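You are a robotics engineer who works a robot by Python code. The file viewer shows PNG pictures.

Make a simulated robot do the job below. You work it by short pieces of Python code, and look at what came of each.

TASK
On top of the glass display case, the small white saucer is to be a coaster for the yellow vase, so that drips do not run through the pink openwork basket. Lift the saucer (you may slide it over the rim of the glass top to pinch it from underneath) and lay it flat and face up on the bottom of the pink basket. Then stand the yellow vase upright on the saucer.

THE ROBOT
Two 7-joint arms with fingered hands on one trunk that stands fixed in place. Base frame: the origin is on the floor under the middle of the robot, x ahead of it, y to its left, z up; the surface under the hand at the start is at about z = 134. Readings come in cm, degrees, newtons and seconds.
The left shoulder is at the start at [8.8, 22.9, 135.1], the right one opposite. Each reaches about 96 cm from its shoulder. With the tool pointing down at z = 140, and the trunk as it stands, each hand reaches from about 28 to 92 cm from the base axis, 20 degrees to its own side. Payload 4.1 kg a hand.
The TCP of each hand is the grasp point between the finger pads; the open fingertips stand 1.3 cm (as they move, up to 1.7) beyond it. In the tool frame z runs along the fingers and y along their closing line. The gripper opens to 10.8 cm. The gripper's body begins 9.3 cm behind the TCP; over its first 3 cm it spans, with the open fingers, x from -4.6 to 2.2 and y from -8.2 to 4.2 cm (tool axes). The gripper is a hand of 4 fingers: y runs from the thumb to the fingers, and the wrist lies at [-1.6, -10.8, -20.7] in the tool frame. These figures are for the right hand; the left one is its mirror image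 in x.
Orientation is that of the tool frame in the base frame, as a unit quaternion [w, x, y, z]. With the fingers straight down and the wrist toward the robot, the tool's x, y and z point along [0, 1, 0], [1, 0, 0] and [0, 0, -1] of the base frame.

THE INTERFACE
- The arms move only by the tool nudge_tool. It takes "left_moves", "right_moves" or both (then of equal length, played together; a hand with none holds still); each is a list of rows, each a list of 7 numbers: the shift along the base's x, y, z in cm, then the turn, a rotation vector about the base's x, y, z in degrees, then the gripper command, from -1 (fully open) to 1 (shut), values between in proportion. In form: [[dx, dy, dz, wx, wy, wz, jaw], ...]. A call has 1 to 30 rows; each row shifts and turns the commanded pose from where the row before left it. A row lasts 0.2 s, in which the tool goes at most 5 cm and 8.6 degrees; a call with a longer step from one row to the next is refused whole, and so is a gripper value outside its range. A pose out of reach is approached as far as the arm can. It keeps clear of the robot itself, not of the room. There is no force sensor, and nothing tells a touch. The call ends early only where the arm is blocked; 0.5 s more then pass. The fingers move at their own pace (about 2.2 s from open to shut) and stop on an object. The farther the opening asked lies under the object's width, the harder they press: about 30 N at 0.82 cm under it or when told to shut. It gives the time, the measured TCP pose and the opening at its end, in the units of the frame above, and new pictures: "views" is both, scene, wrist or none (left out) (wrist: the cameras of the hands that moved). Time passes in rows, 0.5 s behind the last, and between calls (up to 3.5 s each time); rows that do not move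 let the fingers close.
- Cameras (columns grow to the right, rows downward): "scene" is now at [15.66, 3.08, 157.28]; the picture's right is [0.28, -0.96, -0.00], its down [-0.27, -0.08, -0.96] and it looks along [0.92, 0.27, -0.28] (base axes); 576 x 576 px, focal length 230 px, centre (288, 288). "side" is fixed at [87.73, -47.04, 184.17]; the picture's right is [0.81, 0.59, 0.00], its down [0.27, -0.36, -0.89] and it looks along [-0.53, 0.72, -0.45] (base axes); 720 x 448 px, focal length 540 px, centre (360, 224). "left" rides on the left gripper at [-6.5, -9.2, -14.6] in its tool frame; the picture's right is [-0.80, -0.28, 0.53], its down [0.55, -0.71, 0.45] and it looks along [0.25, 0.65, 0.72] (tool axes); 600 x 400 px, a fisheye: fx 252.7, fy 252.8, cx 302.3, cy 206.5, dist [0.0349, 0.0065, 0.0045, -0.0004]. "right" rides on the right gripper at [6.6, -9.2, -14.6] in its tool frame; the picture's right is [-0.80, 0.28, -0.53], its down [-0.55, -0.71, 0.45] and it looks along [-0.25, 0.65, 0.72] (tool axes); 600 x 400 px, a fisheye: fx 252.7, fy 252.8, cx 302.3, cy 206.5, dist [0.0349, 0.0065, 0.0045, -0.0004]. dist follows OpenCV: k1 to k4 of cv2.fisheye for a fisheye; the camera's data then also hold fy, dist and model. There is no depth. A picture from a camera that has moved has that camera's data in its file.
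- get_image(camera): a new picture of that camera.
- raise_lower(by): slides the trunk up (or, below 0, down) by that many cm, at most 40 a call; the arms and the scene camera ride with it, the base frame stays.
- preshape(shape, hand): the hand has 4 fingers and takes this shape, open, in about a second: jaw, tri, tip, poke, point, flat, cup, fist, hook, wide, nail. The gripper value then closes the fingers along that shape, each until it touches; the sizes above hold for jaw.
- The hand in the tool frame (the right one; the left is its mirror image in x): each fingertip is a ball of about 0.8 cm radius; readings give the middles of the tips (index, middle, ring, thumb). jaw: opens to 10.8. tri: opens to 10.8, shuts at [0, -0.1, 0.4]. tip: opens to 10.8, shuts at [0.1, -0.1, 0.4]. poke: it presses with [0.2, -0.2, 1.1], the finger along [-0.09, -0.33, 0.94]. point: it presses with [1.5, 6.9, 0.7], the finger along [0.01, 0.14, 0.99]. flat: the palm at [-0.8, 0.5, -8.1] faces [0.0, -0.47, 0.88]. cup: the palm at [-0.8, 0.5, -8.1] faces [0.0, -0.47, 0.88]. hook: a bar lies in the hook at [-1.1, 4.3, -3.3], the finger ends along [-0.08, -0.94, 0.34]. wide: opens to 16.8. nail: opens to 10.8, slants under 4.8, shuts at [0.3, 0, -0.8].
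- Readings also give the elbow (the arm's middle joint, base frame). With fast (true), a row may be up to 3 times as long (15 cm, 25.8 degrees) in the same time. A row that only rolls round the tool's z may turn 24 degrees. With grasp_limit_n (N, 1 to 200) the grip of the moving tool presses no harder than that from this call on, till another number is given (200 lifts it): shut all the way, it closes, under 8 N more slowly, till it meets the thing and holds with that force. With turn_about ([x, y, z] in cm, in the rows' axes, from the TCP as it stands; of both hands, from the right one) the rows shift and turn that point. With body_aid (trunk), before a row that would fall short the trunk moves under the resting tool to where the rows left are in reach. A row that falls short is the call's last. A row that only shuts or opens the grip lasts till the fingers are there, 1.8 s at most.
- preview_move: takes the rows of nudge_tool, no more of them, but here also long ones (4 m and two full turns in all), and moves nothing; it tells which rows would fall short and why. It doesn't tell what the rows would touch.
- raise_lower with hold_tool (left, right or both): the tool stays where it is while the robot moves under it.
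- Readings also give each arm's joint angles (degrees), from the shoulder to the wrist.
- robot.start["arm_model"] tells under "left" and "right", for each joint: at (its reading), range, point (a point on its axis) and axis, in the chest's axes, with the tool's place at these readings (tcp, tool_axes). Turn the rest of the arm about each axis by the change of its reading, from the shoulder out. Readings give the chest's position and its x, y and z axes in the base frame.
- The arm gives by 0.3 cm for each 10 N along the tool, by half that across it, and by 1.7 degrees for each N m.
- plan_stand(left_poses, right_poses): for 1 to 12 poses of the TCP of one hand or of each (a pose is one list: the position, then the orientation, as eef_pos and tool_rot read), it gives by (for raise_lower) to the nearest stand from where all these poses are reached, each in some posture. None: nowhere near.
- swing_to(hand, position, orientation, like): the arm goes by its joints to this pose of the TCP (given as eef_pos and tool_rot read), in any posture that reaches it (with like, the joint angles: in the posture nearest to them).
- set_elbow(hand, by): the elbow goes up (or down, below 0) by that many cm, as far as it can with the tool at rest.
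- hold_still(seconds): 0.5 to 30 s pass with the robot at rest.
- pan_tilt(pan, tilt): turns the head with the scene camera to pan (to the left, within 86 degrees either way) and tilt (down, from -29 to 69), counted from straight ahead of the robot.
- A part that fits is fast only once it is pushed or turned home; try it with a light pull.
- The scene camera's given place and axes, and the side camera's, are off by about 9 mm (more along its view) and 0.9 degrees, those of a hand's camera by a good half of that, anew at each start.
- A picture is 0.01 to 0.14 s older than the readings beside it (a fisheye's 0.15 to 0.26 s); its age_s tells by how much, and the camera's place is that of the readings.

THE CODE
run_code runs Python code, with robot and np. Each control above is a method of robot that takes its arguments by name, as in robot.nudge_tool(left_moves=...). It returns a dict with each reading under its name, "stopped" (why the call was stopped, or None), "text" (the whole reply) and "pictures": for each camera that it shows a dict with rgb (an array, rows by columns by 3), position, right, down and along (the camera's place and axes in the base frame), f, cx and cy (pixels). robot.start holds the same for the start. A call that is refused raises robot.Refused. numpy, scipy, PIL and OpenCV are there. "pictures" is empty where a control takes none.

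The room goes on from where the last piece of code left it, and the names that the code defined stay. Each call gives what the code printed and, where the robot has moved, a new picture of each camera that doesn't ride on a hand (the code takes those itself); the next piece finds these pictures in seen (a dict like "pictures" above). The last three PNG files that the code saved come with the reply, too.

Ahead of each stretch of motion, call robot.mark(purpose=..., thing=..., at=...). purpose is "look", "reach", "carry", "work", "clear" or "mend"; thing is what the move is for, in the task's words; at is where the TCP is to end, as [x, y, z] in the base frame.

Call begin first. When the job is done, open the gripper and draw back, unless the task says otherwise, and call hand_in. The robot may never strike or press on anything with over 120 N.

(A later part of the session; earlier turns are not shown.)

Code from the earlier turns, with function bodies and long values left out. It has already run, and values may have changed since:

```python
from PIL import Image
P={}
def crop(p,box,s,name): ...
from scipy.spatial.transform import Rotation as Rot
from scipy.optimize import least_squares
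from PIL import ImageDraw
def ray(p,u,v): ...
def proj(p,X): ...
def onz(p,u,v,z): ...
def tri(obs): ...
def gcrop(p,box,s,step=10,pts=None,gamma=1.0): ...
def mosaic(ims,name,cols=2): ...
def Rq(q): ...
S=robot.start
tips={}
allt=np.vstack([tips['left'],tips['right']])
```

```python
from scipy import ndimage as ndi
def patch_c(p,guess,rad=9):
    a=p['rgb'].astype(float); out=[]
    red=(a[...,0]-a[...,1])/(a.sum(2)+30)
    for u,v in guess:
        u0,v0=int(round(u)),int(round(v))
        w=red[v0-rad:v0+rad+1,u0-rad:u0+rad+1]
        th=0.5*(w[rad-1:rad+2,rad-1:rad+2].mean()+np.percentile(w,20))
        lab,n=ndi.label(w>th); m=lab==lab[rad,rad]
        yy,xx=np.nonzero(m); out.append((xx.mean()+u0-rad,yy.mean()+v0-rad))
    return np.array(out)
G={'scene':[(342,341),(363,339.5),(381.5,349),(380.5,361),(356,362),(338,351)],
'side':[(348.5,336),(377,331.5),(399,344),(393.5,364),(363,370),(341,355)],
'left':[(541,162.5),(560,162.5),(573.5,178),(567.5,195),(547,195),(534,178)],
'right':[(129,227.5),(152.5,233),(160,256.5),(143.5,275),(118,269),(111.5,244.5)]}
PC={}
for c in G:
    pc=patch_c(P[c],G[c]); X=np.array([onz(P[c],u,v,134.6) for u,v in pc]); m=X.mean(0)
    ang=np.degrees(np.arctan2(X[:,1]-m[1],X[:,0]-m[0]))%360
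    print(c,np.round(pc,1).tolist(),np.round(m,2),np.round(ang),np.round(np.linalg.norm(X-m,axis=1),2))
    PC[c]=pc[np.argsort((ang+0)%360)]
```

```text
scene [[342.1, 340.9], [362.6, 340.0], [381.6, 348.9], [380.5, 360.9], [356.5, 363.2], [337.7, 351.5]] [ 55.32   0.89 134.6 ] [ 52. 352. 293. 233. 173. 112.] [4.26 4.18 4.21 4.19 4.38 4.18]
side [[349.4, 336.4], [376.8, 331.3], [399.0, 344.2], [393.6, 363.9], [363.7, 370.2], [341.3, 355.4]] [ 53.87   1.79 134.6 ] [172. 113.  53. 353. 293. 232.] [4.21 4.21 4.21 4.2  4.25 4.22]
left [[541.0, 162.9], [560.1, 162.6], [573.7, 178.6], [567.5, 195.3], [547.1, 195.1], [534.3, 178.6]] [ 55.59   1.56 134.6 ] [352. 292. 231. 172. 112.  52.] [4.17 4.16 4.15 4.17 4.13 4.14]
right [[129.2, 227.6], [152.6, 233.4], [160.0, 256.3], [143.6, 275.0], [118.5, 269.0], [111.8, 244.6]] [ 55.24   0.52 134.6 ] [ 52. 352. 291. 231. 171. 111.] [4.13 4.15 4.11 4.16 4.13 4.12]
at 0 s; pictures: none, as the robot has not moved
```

```python
cams=['scene','side','left','right']
def corr(p,d):
    # d: shift (cam axes, cm), rotvec (cam axes, deg)
    q=dict(p); A=np.c_[p['right'],p['down'],p['along']]
    U,_,Vt=np.linalg.svd(A);A=U@Vt
    q['position']=p['position']+A@d[:3]
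    B=A@Rot.from_rotvec(np.radians(d[3:6])).as_matrix()
    q['right'],q['down'],q['along']=B.T
    return q
def circ(c,r,n=360):
    t=np.linspace(0,2*np.pi,n,endpoint=False); return np.c_[c[0]+r*np.cos(t),c[1]+r*np.sin(t),np.full(n,c[2])]
def cdist(p,c,r,pts):
    uv=proj(p,circ(c,r,180)); pts=np.array(pts,float)
    a=uv;b=np.roll(uv,-1,0);e=b-a
    w=pts[:,None]-a[None]; t=np.clip((w*e).sum(2)/(e*e).sum(1),0,1)
    dd=w-t[...,None]*e; D=np.linalg.norm(dd,axis=2); i=D.argmin(1); k=np.arange(len(pts))
    s=np.sign(e[i,0]*dd[k,i,1]-e[i,1]*dd[k,i,0])
    return s*D[k,i]
def mp(x0,y0,s,ox,oy,L): return [(x0+(x-ox)/s-.5,y0+(y-oy)/s-.5) for x,y in L]
rimS={'scene':mp(320,320,8,0,0,[(92,208),(260,128),(400,143),(500,193),(576,290),(520,358),(400,382),(280,368),(160,308)]),
'side':mp(328,318,8,680,0,[(724,265),(1000,61),(850,97),(1200,113),(1330,260),(1300,360),(1040,473),(850,440),(1200,438)]),
'left':mp(515,145,8,0,600,[(108,820),(280,688),(170,724),(430,742),(523,900),(480,1020),(350,1069),(200,1020)]),
'right':mp(95,215,8,680,600,[(757,890),(1010,645),(1262,895),(1010,1146),(830,720),(1185,718),(1190,1072),(828,1070)])}
rimV={'scene':mp(265,280,10,0,0,[(125,125),(250,89),(376,127),(250,157)]),
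'side':mp(460,262,8,550,0,[(657,135),(785,60),(900,85),(981,165),(840,234),(720,205)]),
'left':mp(435,148,10,0,650,[(110,860),(270,715),(432,850),(270,995)]),
'right':mp(75,115,10,550,650,[(655,855),(850,712),(995,820),(810,978)])}
rimB={'scene':mp(145,270,6,0,0,[(64,147),(115,99),(160,85),(265,61),(320,52),(372,47),(428,45),(480,46),(533,48),(575,52),(612,58),(648,88)]),
'side':mp(432,185,6,798,0,[(835,150),(905,85),(957,63),(1019,46),(1088,39),(1160,41),(1237,48),(1315,61),(1388,85),(1450,110),(1500,143),(1540,182),(1563,225),(1400,338),(1317,345),(1222,342),(1127,332),(1037,315)]),
'left':mp(335,185,5,0,720,[(27,1135),(27,1075),(42,1005),(62,945),(100,888),(150,838),(208,798),(275,772),(345,760),(420,764),(490,785),(548,822),(597,875),(632,935),(652,1005),(654,1085),(635,1165),(595,1240),(480,1335),(320,1378),(130,1310),(80,1260)])}
botB={'left':mp(335,185,5,0,720,[(182,1135),(375,938),(563,1110),(365,1316),(235,995),(510,990),(505,1255),(235,1265)]),
'right':mp(0,60,6,798,720,[(920,1027),(1000,1008),(1080,1020),(1135,1055)])}
outB={'scene':mp(145,270,6,0,0,[(215,410),(320,428),(420,418),(520,385),(575,352)]),'side':mp(432,185,6,798,0,[(1320,583),(1385,550),(1020,552),(960,520)])}
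pts={'paperNL':{'scene':(414.8,381),'side':(303,372.5),'left':(596.3,178.3),'right':(159.3,307)},
'paperFL':{'scene':(388.5,315.3),'right':(238.5,185.5)},
'c1':{'right':(243,255.7),'left':(563.3,110),'scene':(444,335.5)},
'c2':{'right':(235,273.7),'left':(577,120),'scene':(454,345)},
'c3':{'right':(273,269.5),'scene':(474,337.5)},'c4':{'right':(266,289.7),'scene':(489,347.5)},
'capL':{'left':(485.5,180.5),'scene':(351.5,394)},
}
pts.pop('capL')
tipobs={'right':[(4,(312.3,201.5)),(5,(328,212.3)),(6,(346,220.3))],'left':[(0,(290,192.5)),(1,(273.2,202.3)),(2,(255.5,210.5))],
'scene':[(0,(178,177.7)),(1,(171,178.3)),(2,(163.3,176.7)),(3,(115,162.5)),(4,(475.3,191.5)),(5,(488.7,192)),(6,(503.3,188.7)),(7,(546,175))],
'side':[(3,(466.3,64.3)),(0,(532,76)),(6,(301.5,242))]}
names=list(pts)
x0=np.r_[np.zeros(24),[55,1,135,5.2,134.6,4.2,52],[65,17,141.5,2.8],[53,30,143,10.5,134.3,7,133.8,7.3],np.concatenate([tri([(P[c],*uv) for c,uv in pts[n].items()])[0] for n in names])]
def res(x):
    C={c:corr(P[c],x[6*i:6*i+6]) for i,c in enumerate(cams)}
    r=[]
    for i,c in enumerate(cams):
        k=1 if i<2 else .55
        r+=list(x[6*i:6*i+3]/(np.array([.45,.45,.8])*k))+list(x[6*i+3:6*i+6]/(.55*k))
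    s=x[24:31];v=x[31:35];b=x[35:43]
    a=np.radians(s[6]+60*np.arange(6)); X=np.c_[s[0]+s[5]*np.cos(a),s[1]+s[5]*np.sin(a),np.full(6,s[4])]
    for c in cams:
        r+=list(((proj(C[c],X)-PC[c])/.5).ravel())
        r+=list(cdist(C[c],s[:3],s[3],rimS[c])/.6)
        r+=list(cdist(C[c],v[:3],v[3],rimV[c])/.7)
        if c in rimB: r+=list(cdist(C[c],b[:3],b[3],rimB[c])/1.2)
        if c in botB: r+=list(cdist(C[c],[b[0],b[1],b[4]],b[5],botB[c])/1.)
        if c in outB: r+=list(cdist(C[c],[b[0],b[1],b[6]],b[7],outB[c])/1.)
        for j,uv in tipobs[c]: r+=list((proj(C[c],allt[j])[0]-uv)/1.2)
    for j,n in enumerate(names):
        for c,uv in pts[n].items(): r+=list((proj(C[c],x[43+3*j:46+3*j])[0]-uv)/.7)
    return np.array(r)
sol=least_squares(res,x0,loss='soft_l1')
x=sol.x; np.set_printoptions(precision=2,suppress=True,linewidth=150)
print(np.sqrt((sol.fun**2).mean())); print(x[:24].reshape(4,6)); print('saucer',x[24:31]);print('vase',x[31:35]);print('basket',x[35:43]); print(dict(zip(names,x[43:].reshape(-1,3))))
sd=np.sqrt(np.diag(np.linalg.inv(sol.jac.T@sol.jac))); print(sd[24:46])
D={c:x[6*i:6*i+6] for i,c in enumerate(cams)}
C={c:corr(P[c],D[c]) for c in cams}
```

```text
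0.6146327022961898
[[-0.46  0.07 -0.07  0.16  0.33  0.19]
 [ 0.18 -0.08 -0.54 -0.39  0.27  0.17]
 [ 0.01  0.17 -0.2  -0.19  0.66 -0.19]
 [ 0.15 -0.15 -0.51  0.41 -0.68 -0.28]]
saucer [ 54.94   1.11 134.9    5.3  134.81   4.18  52.14]
vase [ 65.12  17.29 141.72   2.92]
basket [ 58.25  34.56 143.38  10.15 134.72   7.28 134.19   7.6 ]
{'paperNL': array([ 49.52,  -6.95, 133.86]), 'paperFL': array([ 79.73,  -7.08, 132.58]), 'c1': array([ 64.77, -15.16, 135.11]), 'c2': array([ 60.95, -15.34, 135.04]), 'c3': array([ 65.77, -21.2 , 135.  ]), 'c4': array([ 61.24, -21.48, 135.36])}
[0.14 0.1  0.14 0.03 0.14 0.02 0.31 0.14 0.1  0.12 0.04 0.13 0.1  0.13 0.06 0.29 0.09 0.32 0.36 0.16 0.13 0.18]
at 0 s; pictures: none, as the robot has not moved
```

```python
print('glass edge',[onz(C['side'],u,v,133.8) for u,v in [(343,320),(409,270),(420,257),(444,238)]], onz(C['scene'],141,344,133.8), onz(C['side'],597,268,133.8))
bc=x[35:37]
# band edges
def fitc(obs,z0,r0,cen=bc):
    f=lambda y:np.concatenate([cdist(C[c],[cen[0],cen[1],y[0]],y[1],L) for c,L in obs.items()])
    s=least_squares(f,[z0,r0]);return s.x,np.abs(s.fun).max()
print('band top',fitc({'side':mp(432,185,6,798,0,[(1000,197),(1150,184),(1300,208),(1400,255),(1100,453),(1250,468),(1380,457),(980,405)]),'scene':mp(145,270,6,0,0,[(300,168),(450,152),(200,298),(330,312),(480,293),(570,255)])},139,8.5))
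print('band bot',fitc({'side':mp(432,185,6,798,0,[(1000,246),(1150,232),(1300,256),(1400,303),(1100,490),(1250,504),(1380,493),(980,441)]),'scene':mp(145,270,6,0,0,[(430,184),(200,333),(330,347),(480,328),(570,288)])},137.5,8.2))
print('vase bottom',fitc({'side':mp(460,262,8,550,0,[(800,577),(700,556),(900,558),(640,520)]),'scene':mp(265,280,10,0,0,[(250,470),(170,460),(330,453)]),'right':mp(75,115,10,550,650,[(860,1231),(760,1217),(950,1200)]),'left':mp(435,148,10,0,650,[(280,1207),(200,1185),(350,1183)])},134,3,cen=x[31:33]))
R0=Rot.from_matrix(np.array([[0,1,0],[1,0,0],[0,0,-1.]]).T)
def ori(yaw,ty=0,tx=0): return Rot.from_euler('z',yaw,degrees=True)*R0*Rot.from_euler('y',ty,degrees=True)*Rot.from_euler('x',tx,degrees=True)
def qw(R): q=R.as_quat(); return [q[3],q[0],q[1],q[2]]
for yaw in (0,-15,-25,-40):
    poses=[[55,1,135]+qw(ori(yaw)),[55,1,148]+qw(ori(yaw)),[58,34.5,148]+qw(ori(yaw)),[58,34.5,135.3]+qw(ori(yaw)),[65,17,139]+qw(ori(yaw)),[58,34.5,153]+qw(ori(yaw))]
    print(yaw,robot.plan_stand(left_poses=poses)['text'])
r=robot.preview_move(left_moves=[[2,-39.4,-26,0,0,-20,0],[0,0,-5.4,0,0,0,0],[0,0,13,0,0,0,0],[3.3,33.5,0,0,0,20,0],[0,0,-13,0,0,0,0],[0,0,13,0,0,0,0],[7,-17,0,0,0,0,0],[0,0,-9,0,0,0,0],[0,0,13,0,0,0,0],[-7,17,0,0,0,0,0]])
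print(r['text'])
```

```text
glass edge [array([ 46.91,   5.28, 133.8 ]), array([ 47.61,  23.51, 133.8 ]), array([ 46.91,  28.55, 133.8 ]), array([ 47.04,  37.63, 133.8 ])] [ 47.17  43.34 133.8 ] [ 74.33  43.61 133.8 ]
band top (array([138.92,   8.7 ]), np.float64(0.8976348949861919))
band bot (array([137.5 ,   8.36]), np.float64(1.230915491196474))
vase bottom (array([134.32,   3.06]), np.float64(0.5882349042695759))
0 by: 0.0
-15 by: 0.0
-25 by: 0.0
-40 by: 10.0
every row is in reach
left fingertips at the last pose, as now bent (base frame): [[64.2, 33.4, 151.8], [64.2, 35.3, 151.8], [64.3, 37.1, 152.2], [52.0, 35.0, 152.0]]
at 0 s; pictures: scene, side
```

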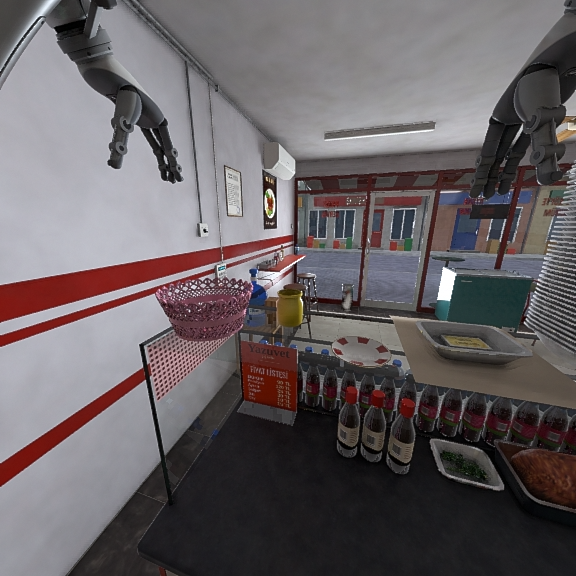

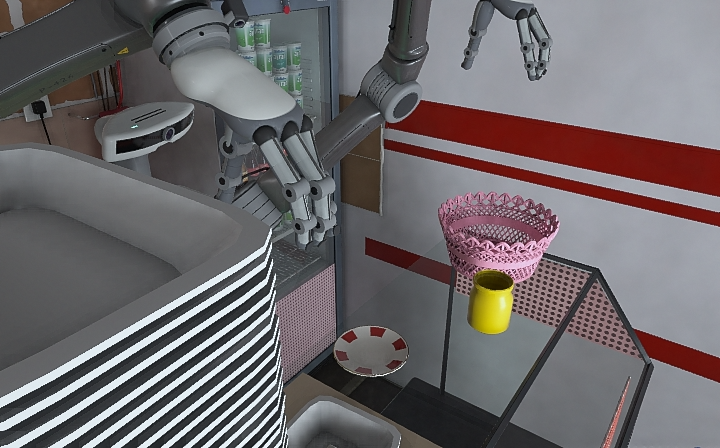

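```python
st={'p':np.array(S['left_eef_pos']),'R':Rq(S['left_tool_rot']),'g':-1.0}
last=S
def show(r):
    global last
    last=r
    for k in ['t','stopped','left_eef_pos','left_tool_rot','left_opening','left_fingertips','left_joint angles','left_elbow','chest position']: print(k,r.get(k))
    print('tips base',np.round(tipsW(r),2).tolist())
def tipsW(r): return np.array(r['left_eef_pos'])+Rq(r['left_tool_rot']).apply(r['left_fingertips'])
def mkrows(pts,R1,g,n,ease=True,rspan=(0,1),gspan=(0,1),s0=None):
    # Bezier curve through control points pts (after the current point)
    s0=s0 or st
    cp=np.vstack([s0['p']]+[np.array(q,float) for q in pts])
    def bez(t):
        a=cp.copy()
        while len(a)>1: a=a[:-1]*(1-t)+a[1:]*t
        return a[0]
    T=np.linspace(0,1,400);B=np.array([bez(t) for t in T]);L=np.r_[0,np.cumsum(np.linalg.norm(np.diff(B,axis=0),axis=1))]
    u=np.linspace(0,1,n+1)
    s=0.25*u+0.75*(1-np.cos(np.pi*u))/2 if ease else u
    Pp=np.array([np.interp(s*L[-1],L,B[:,i]) for i in range(3)]).T if L[-1]>1e-6 else np.tile(cp[0],(n+1,1))
    w=(R1*s0['R'].inv()).as_rotvec(degrees=True)
    f=np.clip((s-rspan[0])/(rspan[1]-rspan[0]),0,1); fg=np.clip((u-gspan[0])/(gspan[1]-gspan[0]),0,1)
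    rows=[list(Pp[i+1]-Pp[i])+list(w*(f[i+1]-f[i]))+[s0['g']+(g-s0['g'])*fg[i+1]] for i in range(n)]
    return [[float(v) for v in r] for r in rows],{'p':cp[-1],'R':R1,'g':g},Pp
def run(rows,s1,**kw):
    r=robot.nudge_tool(left_moves=rows,**kw); st.update(s1); show(r); return r
SC=np.array([54.94,1.11])
Rs=ori(-15)
p=np.r_[SC,138.8]-Rs.apply([0.9,0,0])
rows,s1,Pp=mkrows([[54,12,160],p+[0,0,8],p],Rs,-0.5,16,gspan=(0,0.5))
print(np.round(Pp,1)); print(robot.preview_move(left_moves=rows)['text'])
robot.mark(purpose='reach',thing='small white saucer',at=[float(v) for v in p])
r=robot.preshape(shape='wide',hand='left'); show(r)
r=run(rows,s1,views='wrist')
```

```text
[[ 53.   40.4 166.6]
 [ 53.1  39.3 166.3]
 [ 53.1  37.4 165.8]
 [ 53.2  34.9 165.1]
 [ 53.3  31.9 164.2]
 [ 53.5  28.3 163. ]
 [ 53.6  24.5 161.6]
 [ 53.8  20.4 159.8]
 [ 53.9  16.3 157.7]
 [ 54.1  12.5 155.2]
 [ 54.3   8.9 152.6]
 [ 54.4   5.9 149.8]
 [ 54.5   3.4 146.9]
 [ 54.6   1.7 144.2]
 [ 54.7   0.7 141.8]
 [ 54.7   0.3 140. ]
 [ 54.7   0.2 138.8]]
every row is in reach
left fingertips at the last pose, as now bent (base frame): [[60.1, -2.5, 138.5], [60.6, -0.6, 138.5], [61.2, 1.1, 138.9], [48.8, 2.3, 138.7]]
t 0.9
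stopped None
left_eef_pos [53.04, 40.4, 166.56]
left_tool_rot [0.0, 0.707, 0.708, -0.001]
left_opening 16.5
left_fingertips [[-0.98, 9.1, -1.96], [1.0, 8.9, -1.73], [2.77, 8.79, -1.89], [0.97, -9.01, -1.56]]
left_joint angles [124.3, 76.1, -55.4, 76.0, 94.1, -115.4, 31.1]
left_elbow [25.87, 48.97, 157.4]
chest position [0.36, 0.12, 131.86]
tips base [[62.14, 39.44, 168.51], [61.94, 41.42, 168.28], [61.83, 43.19, 168.43], [44.03, 41.36, 168.13]]
t 5.2
stopped None
left_eef_pos [54.75, 0.05, 138.8]
left_tool_rot [0.001, 0.793, 0.609, 0.0]
left_opening 12.57
left_fingertips [[-0.94, 7.14, -0.23], [0.96, 7.0, -0.05], [2.67, 7.15, -0.51], [0.88, -6.95, -0.27]]
left_joint angles [116.4, 53.9, -73.4, 121.3, 88.4, -80.3, 81.6]
left_elbow [37.6, 38.04, 155.62]
chest position [0.46, -0.06, 131.88]
tips base [[61.41, -2.7, 139.04], [61.76, -0.83, 138.86], [62.35, 0.79, 139.32], [48.26, 2.69, 139.06]]
at 5 s; pictures: scene, side
```

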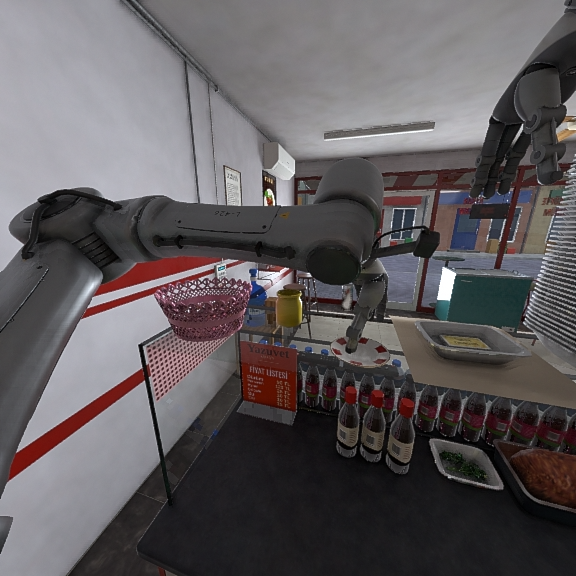

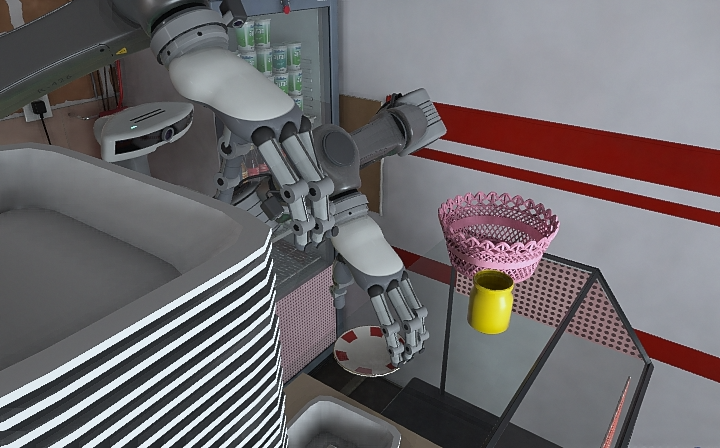

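```python
def snap():
    return {c:corr(robot.get_image(camera=c)['pictures'][c],D[c]) for c in cams}
Q=snap(); Q1=Q; last1=last
tw=tipsW(last)
ov=np.vstack([circ([54.94,1.11,134.9],5.3,36),tw])
def autocrop(p,X,m,s,**k):
    uv=proj(p,X); b=(int(uv[:,0].min()-m),int(uv[:,1].min()-m),int(uv[:,0].max()+m),int(uv[:,1].max()+m))
    return gcrop(p,b,s,pts=uv,**k)
mosaic([autocrop(Q['scene'],ov,20,7,gamma=.8),autocrop(Q['side'],ov,20,6),autocrop(Q['left'],ov,20,4,gamma=.8),autocrop(Q['right'],ov,20,6,gamma=.8)],'a.png')
Image.fromarray(Q['left']['rgb']).resize((1200,800),Image.BICUBIC).save('b.png')
```

```text
at 5 s; pictures: a.png, b.png
```

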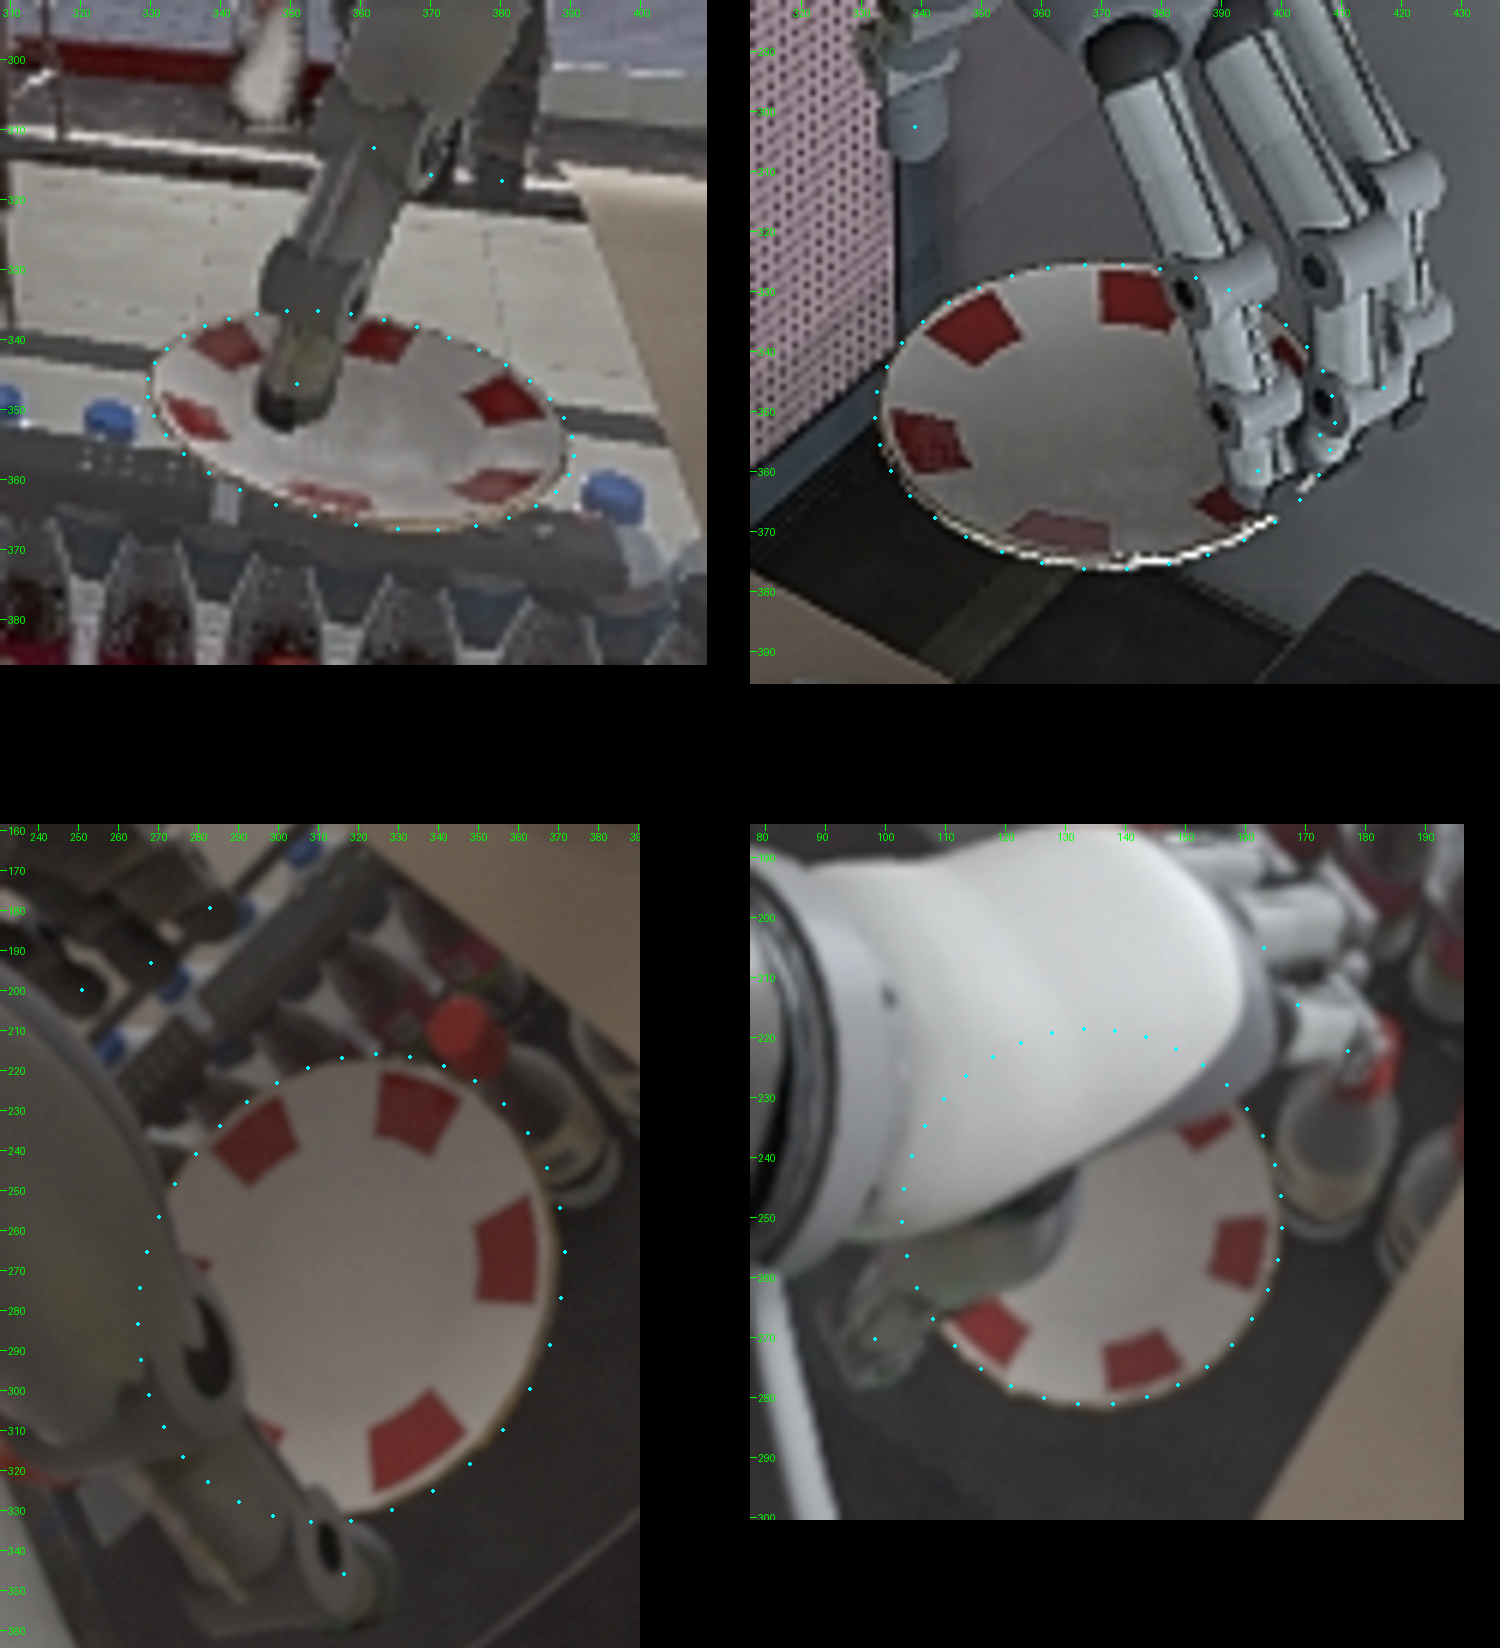

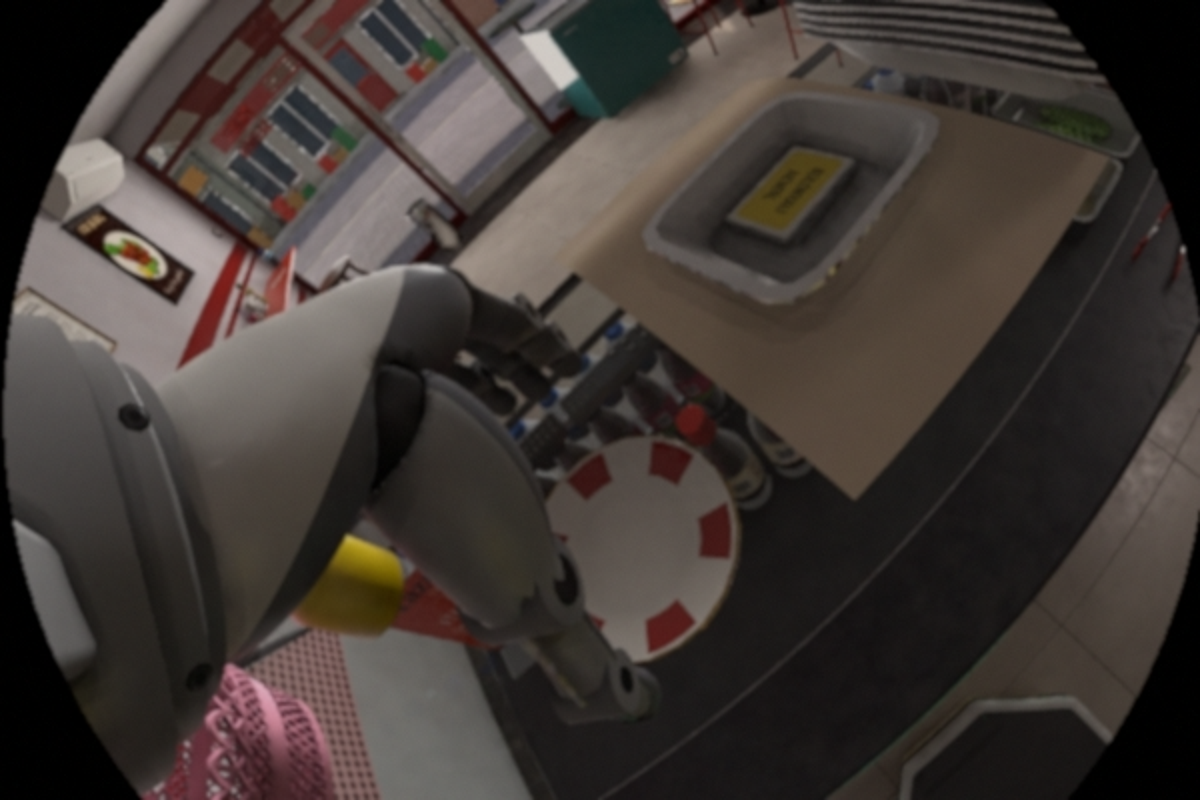

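```python
raw1={c:robot.get_image(camera=c)['pictures'][c] for c in cams}
def edgefit(p,c,r,angs,w=4,sign=-1):
    # subpixel edge along the normal of projected circle
    g=p['rgb'].astype(float).mean(2); out=[]
    for a in np.radians(angs):
        e=np.array([np.cos(a),np.sin(a),0]); u0=proj(p,np.array(c)+r*e)[0]
        t=proj(p,np.array(c)+r*np.array([np.cos(a+.01),np.sin(a+.01),0]))[0]-u0; n=np.array([t[1],-t[0]]);n/=np.linalg.norm(n)
        if n@(u0-proj(p,np.array(c))[0])<0:n=-n
        s=np.arange(-w,w+.01,.1); v=ndi.map_coordinates(g,[u0[1]+s*n[1],u0[0]+s*n[0]],order=3)
        d=sign*np.gradient(v); out.append(u0+s[d.argmax()]*n)
    return np.array(out)
L1=corr(raw1['left'],D['left'])
rim1=edgefit(L1,[54.94,1.11,134.9],5.2,np.arange(-165,60,12))
pc1=patch_c(L1,[(294.5,238),(334.5,230.5),(357.5,265),(334,313)],rad=16)
print(pc1)
pp=np.array([(428.3,250.3),(388,119.5),(367.3,109.5),(398,75.5),(421.5,80.5)])
mosaic([gcrop(L1,(255,205,385,340),6,pts=np.vstack([rim1,pc1]),gamma=.8),gcrop(L1,(350,60,450,130),8,pts=pp),gcrop(L1,(400,220,460,270),8,pts=pp),gcrop(L1,(130,255,215,330),8,gamma=.8)],'a.png')
```

```text
[[294.89 238.  ]
 [334.01 230.25]
 [357.59 266.28]
 [333.51 312.79]]
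at 5 s; pictures: a.png
```

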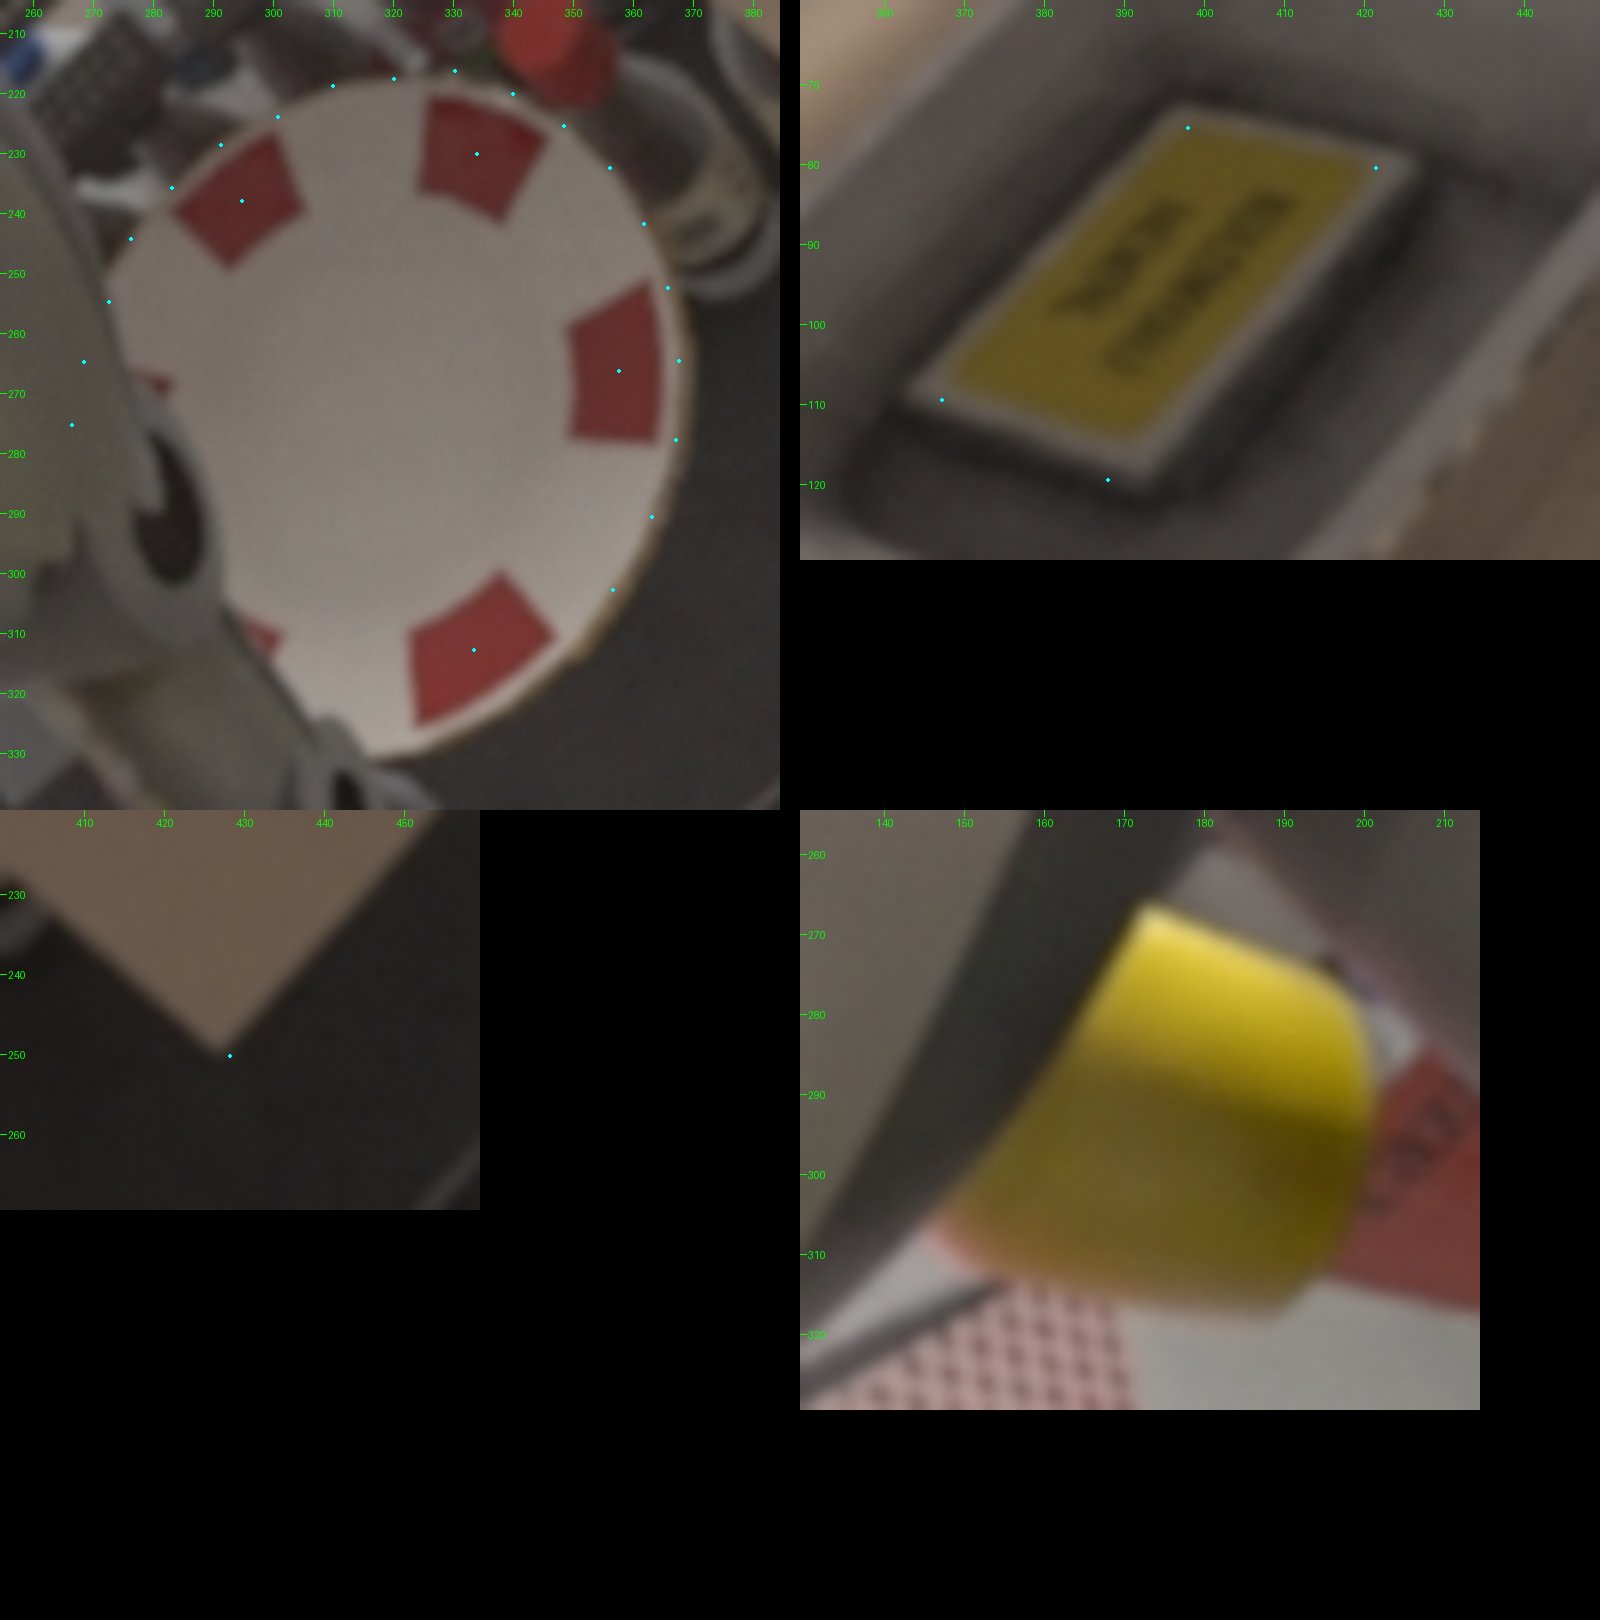

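```python
rimL1=mp(255,205,6,0,0,[(160,190),(260,115),(400,76),(515,90),(660,250),(693,380),(665,520),(585,655),(480,730),(390,762)])
obsL1={'paperNL':(426.7,250.2),'c2':(390.3,115.5),'c1':(367.2,107.3),'c3':(397.3,74.7),'c4':(422.3,79.8)}
tw1=tipsW(last1)
def res2(y):
    x=y[:len(x0)]; e=y[len(x0):]
    r=list(res(x))
    l=corr(raw1['left'],x[12:18]+e); r+=list(e[:3]/.07)+list(e[3:]/.15)
    s=x[24:31]
    a=np.radians(s[6]+60*np.array([5,4,3,2])); X=np.c_[s[0]+s[5]*np.cos(a),s[1]+s[5]*np.sin(a),np.full(4,s[4])]
    r+=list(((proj(l,X)-pc1)/.6).ravel()); r+=list(cdist(l,s[:3],s[3],rimL1)/.7)
    for n,uv in obsL1.items():
        j=names.index(n); r+=list((proj(l,x[43+3*j:46+3*j])[0]-uv)/.8)
    sd_=corr(raw1['side'],x[6:12]); sc_=corr(raw1['scene'],x[0:6])
    r+=list((proj(sd_,tw1[3])[0]-(339,303))/1.); r+=list((proj(sd_,tw1[0])[0]-(396,360.3))/1.2); r+=list((proj(sc_,tw1[3])[0]-(350.8,346.8))/1.)
    return np.array(r)
sol2=least_squares(res2,np.r_[x,np.zeros(6)],loss='soft_l1'); y=sol2.x
print(np.sqrt((sol2.fun**2).mean()),sol2.fun[-34:]); print(y[:24].reshape(4,6)); print('saucer',y[24:31]);print('vase',y[31:35]);print('basket',y[35:43]); print(dict(zip(names,y[43:-6].reshape(-1,3))),y[-6:])
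print(np.sqrt(np.diag(np.linalg.inv(sol2.jac.T@sol2.jac)))[24:46])
D={c:y[6*i:6*i+6] for i,c in enumerate(cams)}
C={c:corr(P[c],D[c]) for c in cams}
l=corr(raw1['left'],D['left']+y[-6:])
print('glass edge',[onz(l,u/2-.25,v/2-.25,133.8) for u,v in [(605,795),(800,650),(950,500),(1100,265)]])
vb=[[y[31],y[32],z] for z in (133.8,134.3)]
mosaic([gcrop(l,(130,255,215,330),8,gamma=.8,pts=proj(l,np.vstack([circ(vb[0],2.7,40),circ(vb[1],3.1,40)])))],'a.png',1)
```

```text
0.6706247032586071 [-0.5  -0.17 -0.41 -0.25 -0.35 -0.35 -0.17 -0.36  1.65  0.4  -0.8  -0.16 -2.39 -0.08 -0.28  0.43 -0.84 -0.9  -0.3  -0.21  1.11  0.87 -0.39  0.04
 -3.   -0.04  0.26  0.17 -0.08 -0.02  0.16 -0.03  0.25 -0.2 ]
[[-0.48  0.05 -0.04  0.18  0.36  0.19]
 [ 0.15 -0.08 -0.45 -0.37  0.29  0.17]
 [ 0.06  0.13 -0.24 -0.26  0.6  -0.2 ]
 [ 0.11 -0.17 -0.57  0.38 -0.61 -0.23]]
saucer [ 54.93   1.13 134.96   5.28 134.83   4.18  52.02]
vase [ 65.11  17.29 141.75   2.91]
basket [ 58.23  34.54 143.41  10.14 134.78   7.28 134.25   7.61]
{'paperNL': array([ 49.49,  -6.92, 133.89]), 'paperFL': array([ 79.73,  -7.09, 132.62]), 'c1': array([ 64.76, -15.19, 135.11]), 'c2': array([ 61.02, -15.34, 135.15]), 'c3': array([ 65.49, -21.3 , 135.14]), 'c4': array([ 61.28, -21.46, 135.4 ])} [ 0.03 -0.02  0.   -0.03  0.01 -0.06]
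[0.08 0.07 0.09 0.02 0.09 0.02 0.26 0.1  0.09 0.09 0.04 0.11 0.08 0.1  0.05 0.26 0.09 0.31 0.36 0.1  0.08 0.13]
glass edge [array([ 46.96,   8.64, 133.8 ]), array([ 46.8,  -1.5, 133.8]), array([ 46.65,  -9.39, 133.8 ]), array([ 47.13, -22.85, 133.8 ])]
at 5 s; pictures: a.png
```

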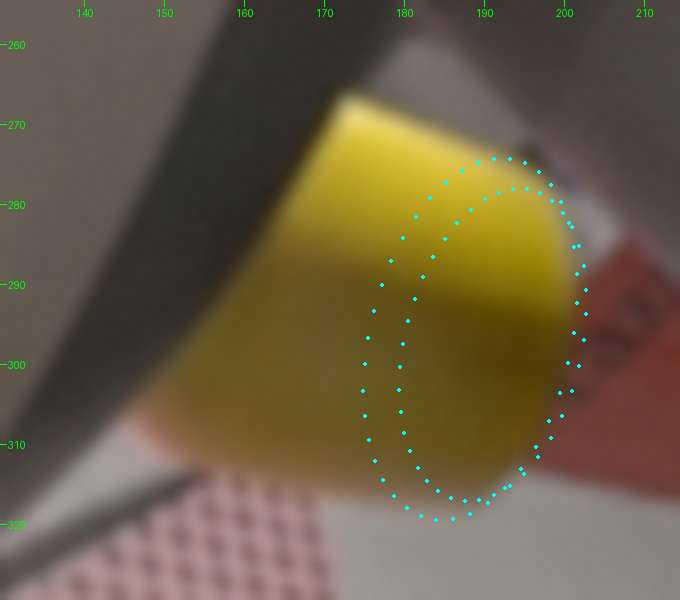

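```python
SC=y[24:26].copy()
st['p']=np.array(last['left_eef_pos'])
Rg=ori(-15,-4,-1.2)
p=np.r_[SC,0]-Rg.apply([0.82,0,0.25]); p[2]=134.97
print(p, p+Rg.apply(S['left_fingertips']))
rows,s1,Pp=mkrows([p+[0,0,2],p],Rg,-0.46,6,rspan=(0,.7))
robot.mark(purpose='reach',thing='small white saucer',at=[float(v) for v in p])
r=run(rows,s1)
err=p-np.array(r['left_eef_pos']); print('err',err)
Q=snap(); tw=tipsW(last)
ov=np.vstack([circ([*SC,134.96],5.28,36),tw])
mosaic([autocrop(Q['scene'],ov,20,7,gamma=.8),autocrop(Q['side'],ov,20,6),autocrop(Q['left'],ov,20,4,gamma=.8),autocrop(Q['right'],ov,20,6,gamma=.8)],'a.png')
```

```text
[ 54.72   0.36 134.97] [[ 60.41  -2.12 134.75]
 [ 60.81  -0.34 134.67]
 [ 61.44   1.46 134.91]
 [ 48.99   2.58 134.67]]
t 6.7
stopped None
left_eef_pos [54.39, 0.35, 135.05]
left_tool_rot [0.029, 0.793, 0.608, -0.021]
left_opening 12.22
left_fingertips [[-0.9, 6.87, -0.04], [0.94, 6.86, -0.05], [2.68, 6.91, -0.4], [0.79, -6.88, -0.22]]
left_joint angles [112.1, 56.2, -74.9, 127.0, 82.7, -75.4, 86.8]
left_elbow [37.91, 39.98, 153.09]
chest position [0.47, -0.14, 131.77]
tips base [[60.79, -2.29, 135.29], [61.26, -0.52, 135.18], [61.76, 1.17, 135.41], [47.95, 2.91, 135.07]]
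err [ 0.33  0.01 -0.08]
at 7 s; pictures: scene, side, a.png
```

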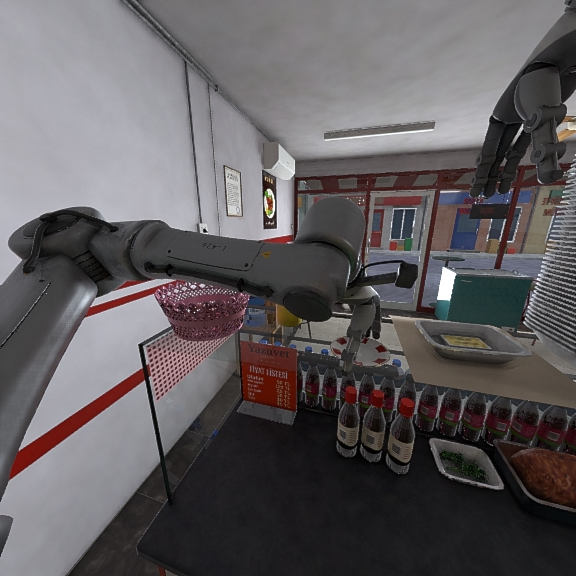

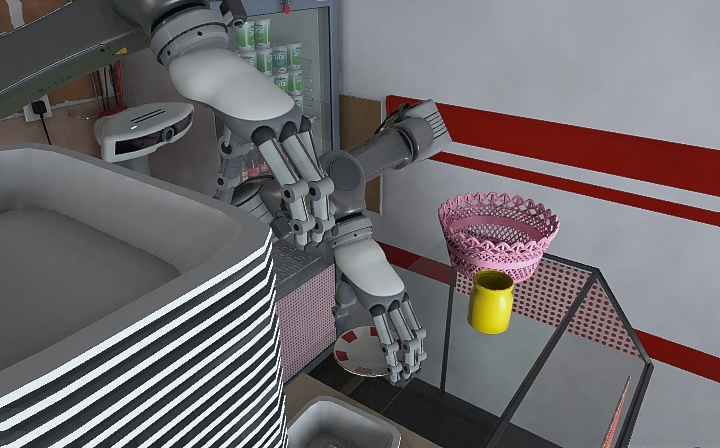

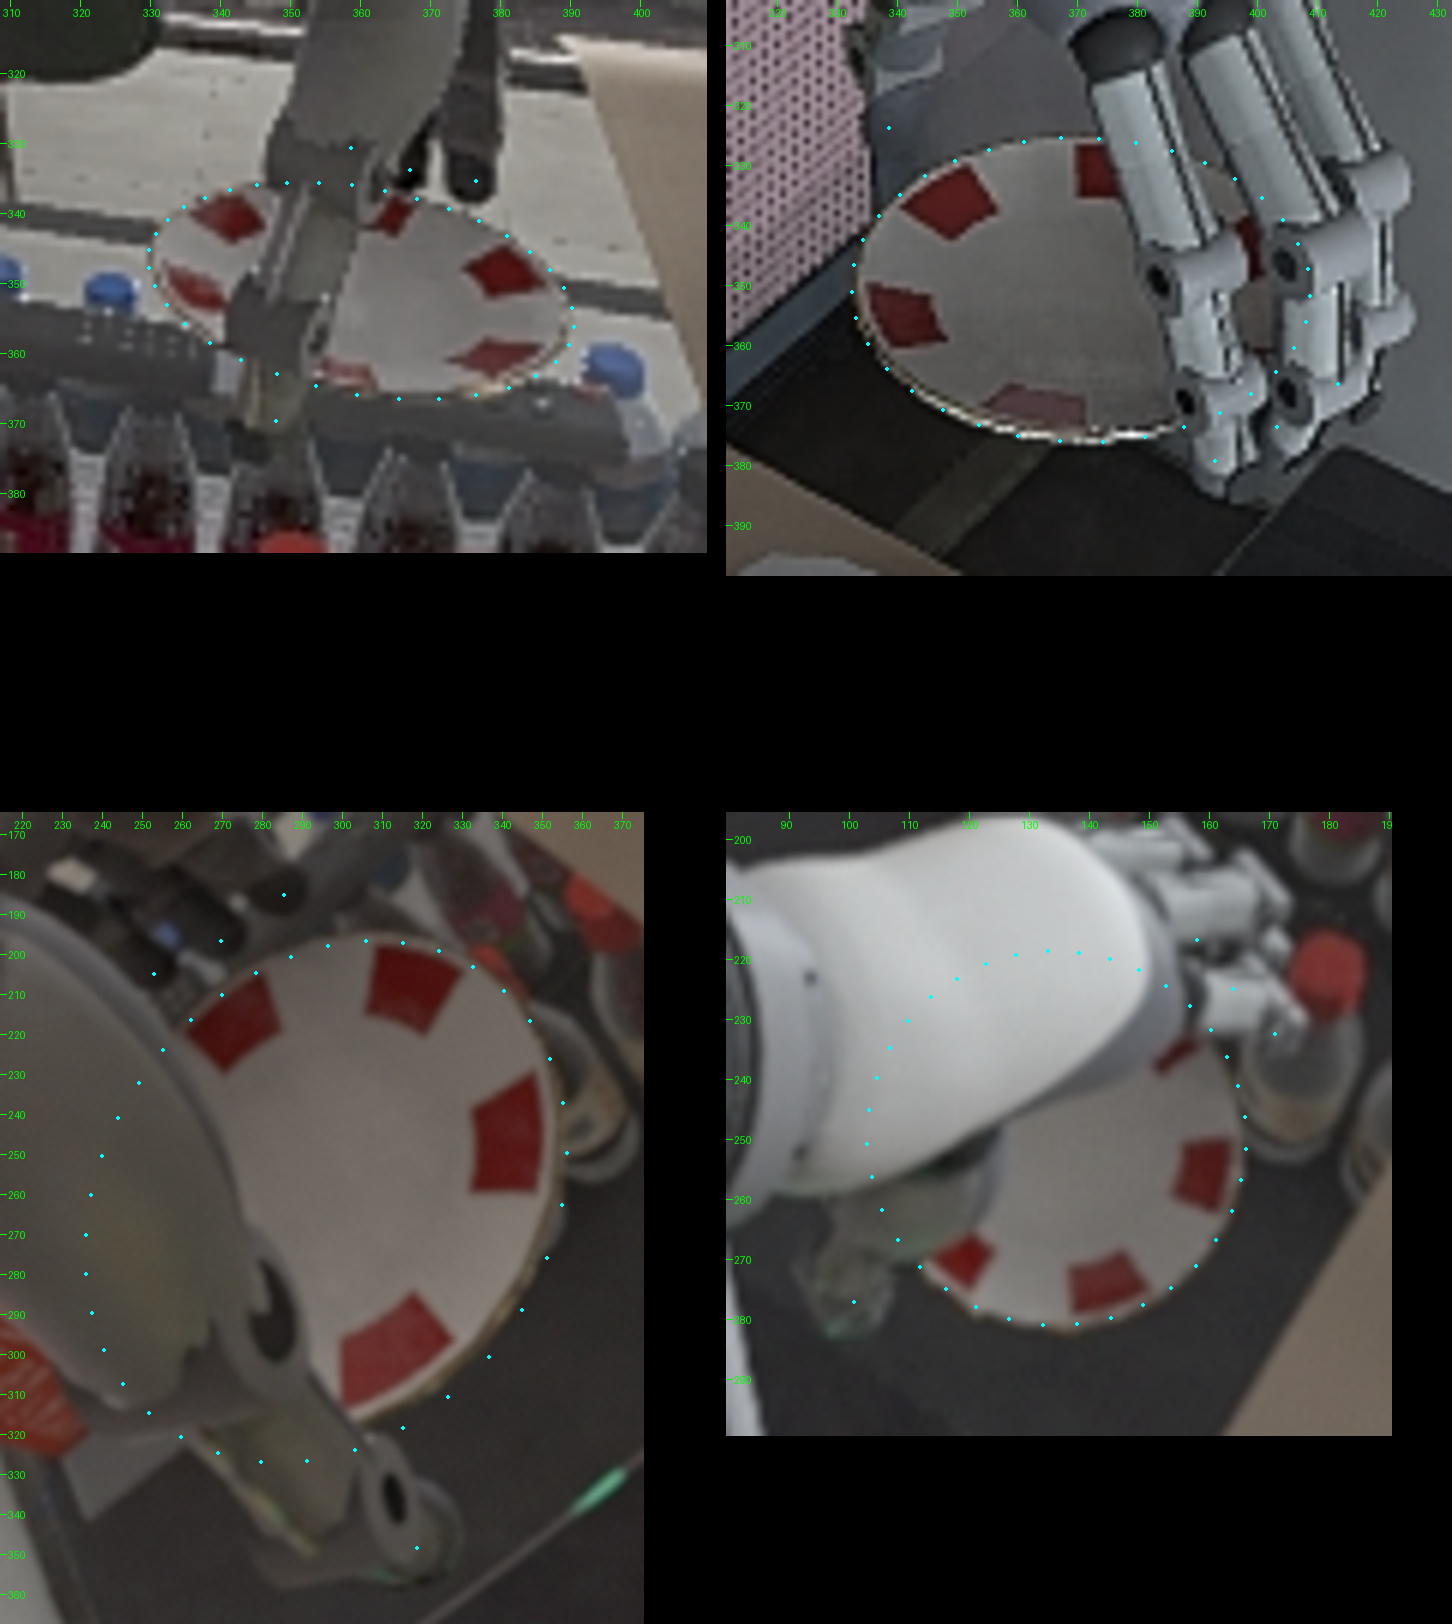

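```python
d=np.array([0.45,-0.05,-0.08])
rows=[[*map(float,d),0,0,0,-0.42],[0,0,0,0,0,0,1.0],[0,0,0,0,0,0,1.0]]
st['p']=np.array(last['left_eef_pos'])
r=run(rows,{'p':st['p']+d,'g':1.0},grasp_limit_n=7)
Q=snap(); tw=tipsW(last)
ov=np.vstack([circ([*SC,134.96],5.28,36),tw])
mosaic([autocrop(Q['scene'],ov,20,7,gamma=.8),autocrop(Q['side'],ov,20,6),autocrop(Q['left'],ov,20,4,gamma=.8),autocrop(Q['right'],ov,20,6,gamma=.8)],'a.png')
```

```text
t 8.2
stopped None
left_eef_pos [54.97, 0.24, 135.22]
left_tool_rot [0.03, 0.793, 0.608, -0.019]
left_opening 9.55
left_fingertips [[-0.89, 5.1, 0.37], [1.0, 5.82, 0.4], [2.71, 5.09, -0.01], [0.73, -5.81, 0.12]]
left_joint angles [112.0, 55.9, -75.0, 126.1, 82.3, -75.3, 86.2]
left_elbow [38.23, 40.02, 153.05]
chest position [0.45, -0.14, 131.77]
tips base [[59.67, -1.96, 135.04], [60.85, -0.33, 134.9], [60.59, 1.53, 135.17], [49.55, 2.44, 134.91]]
at 8 s; pictures: scene, side, a.png
```

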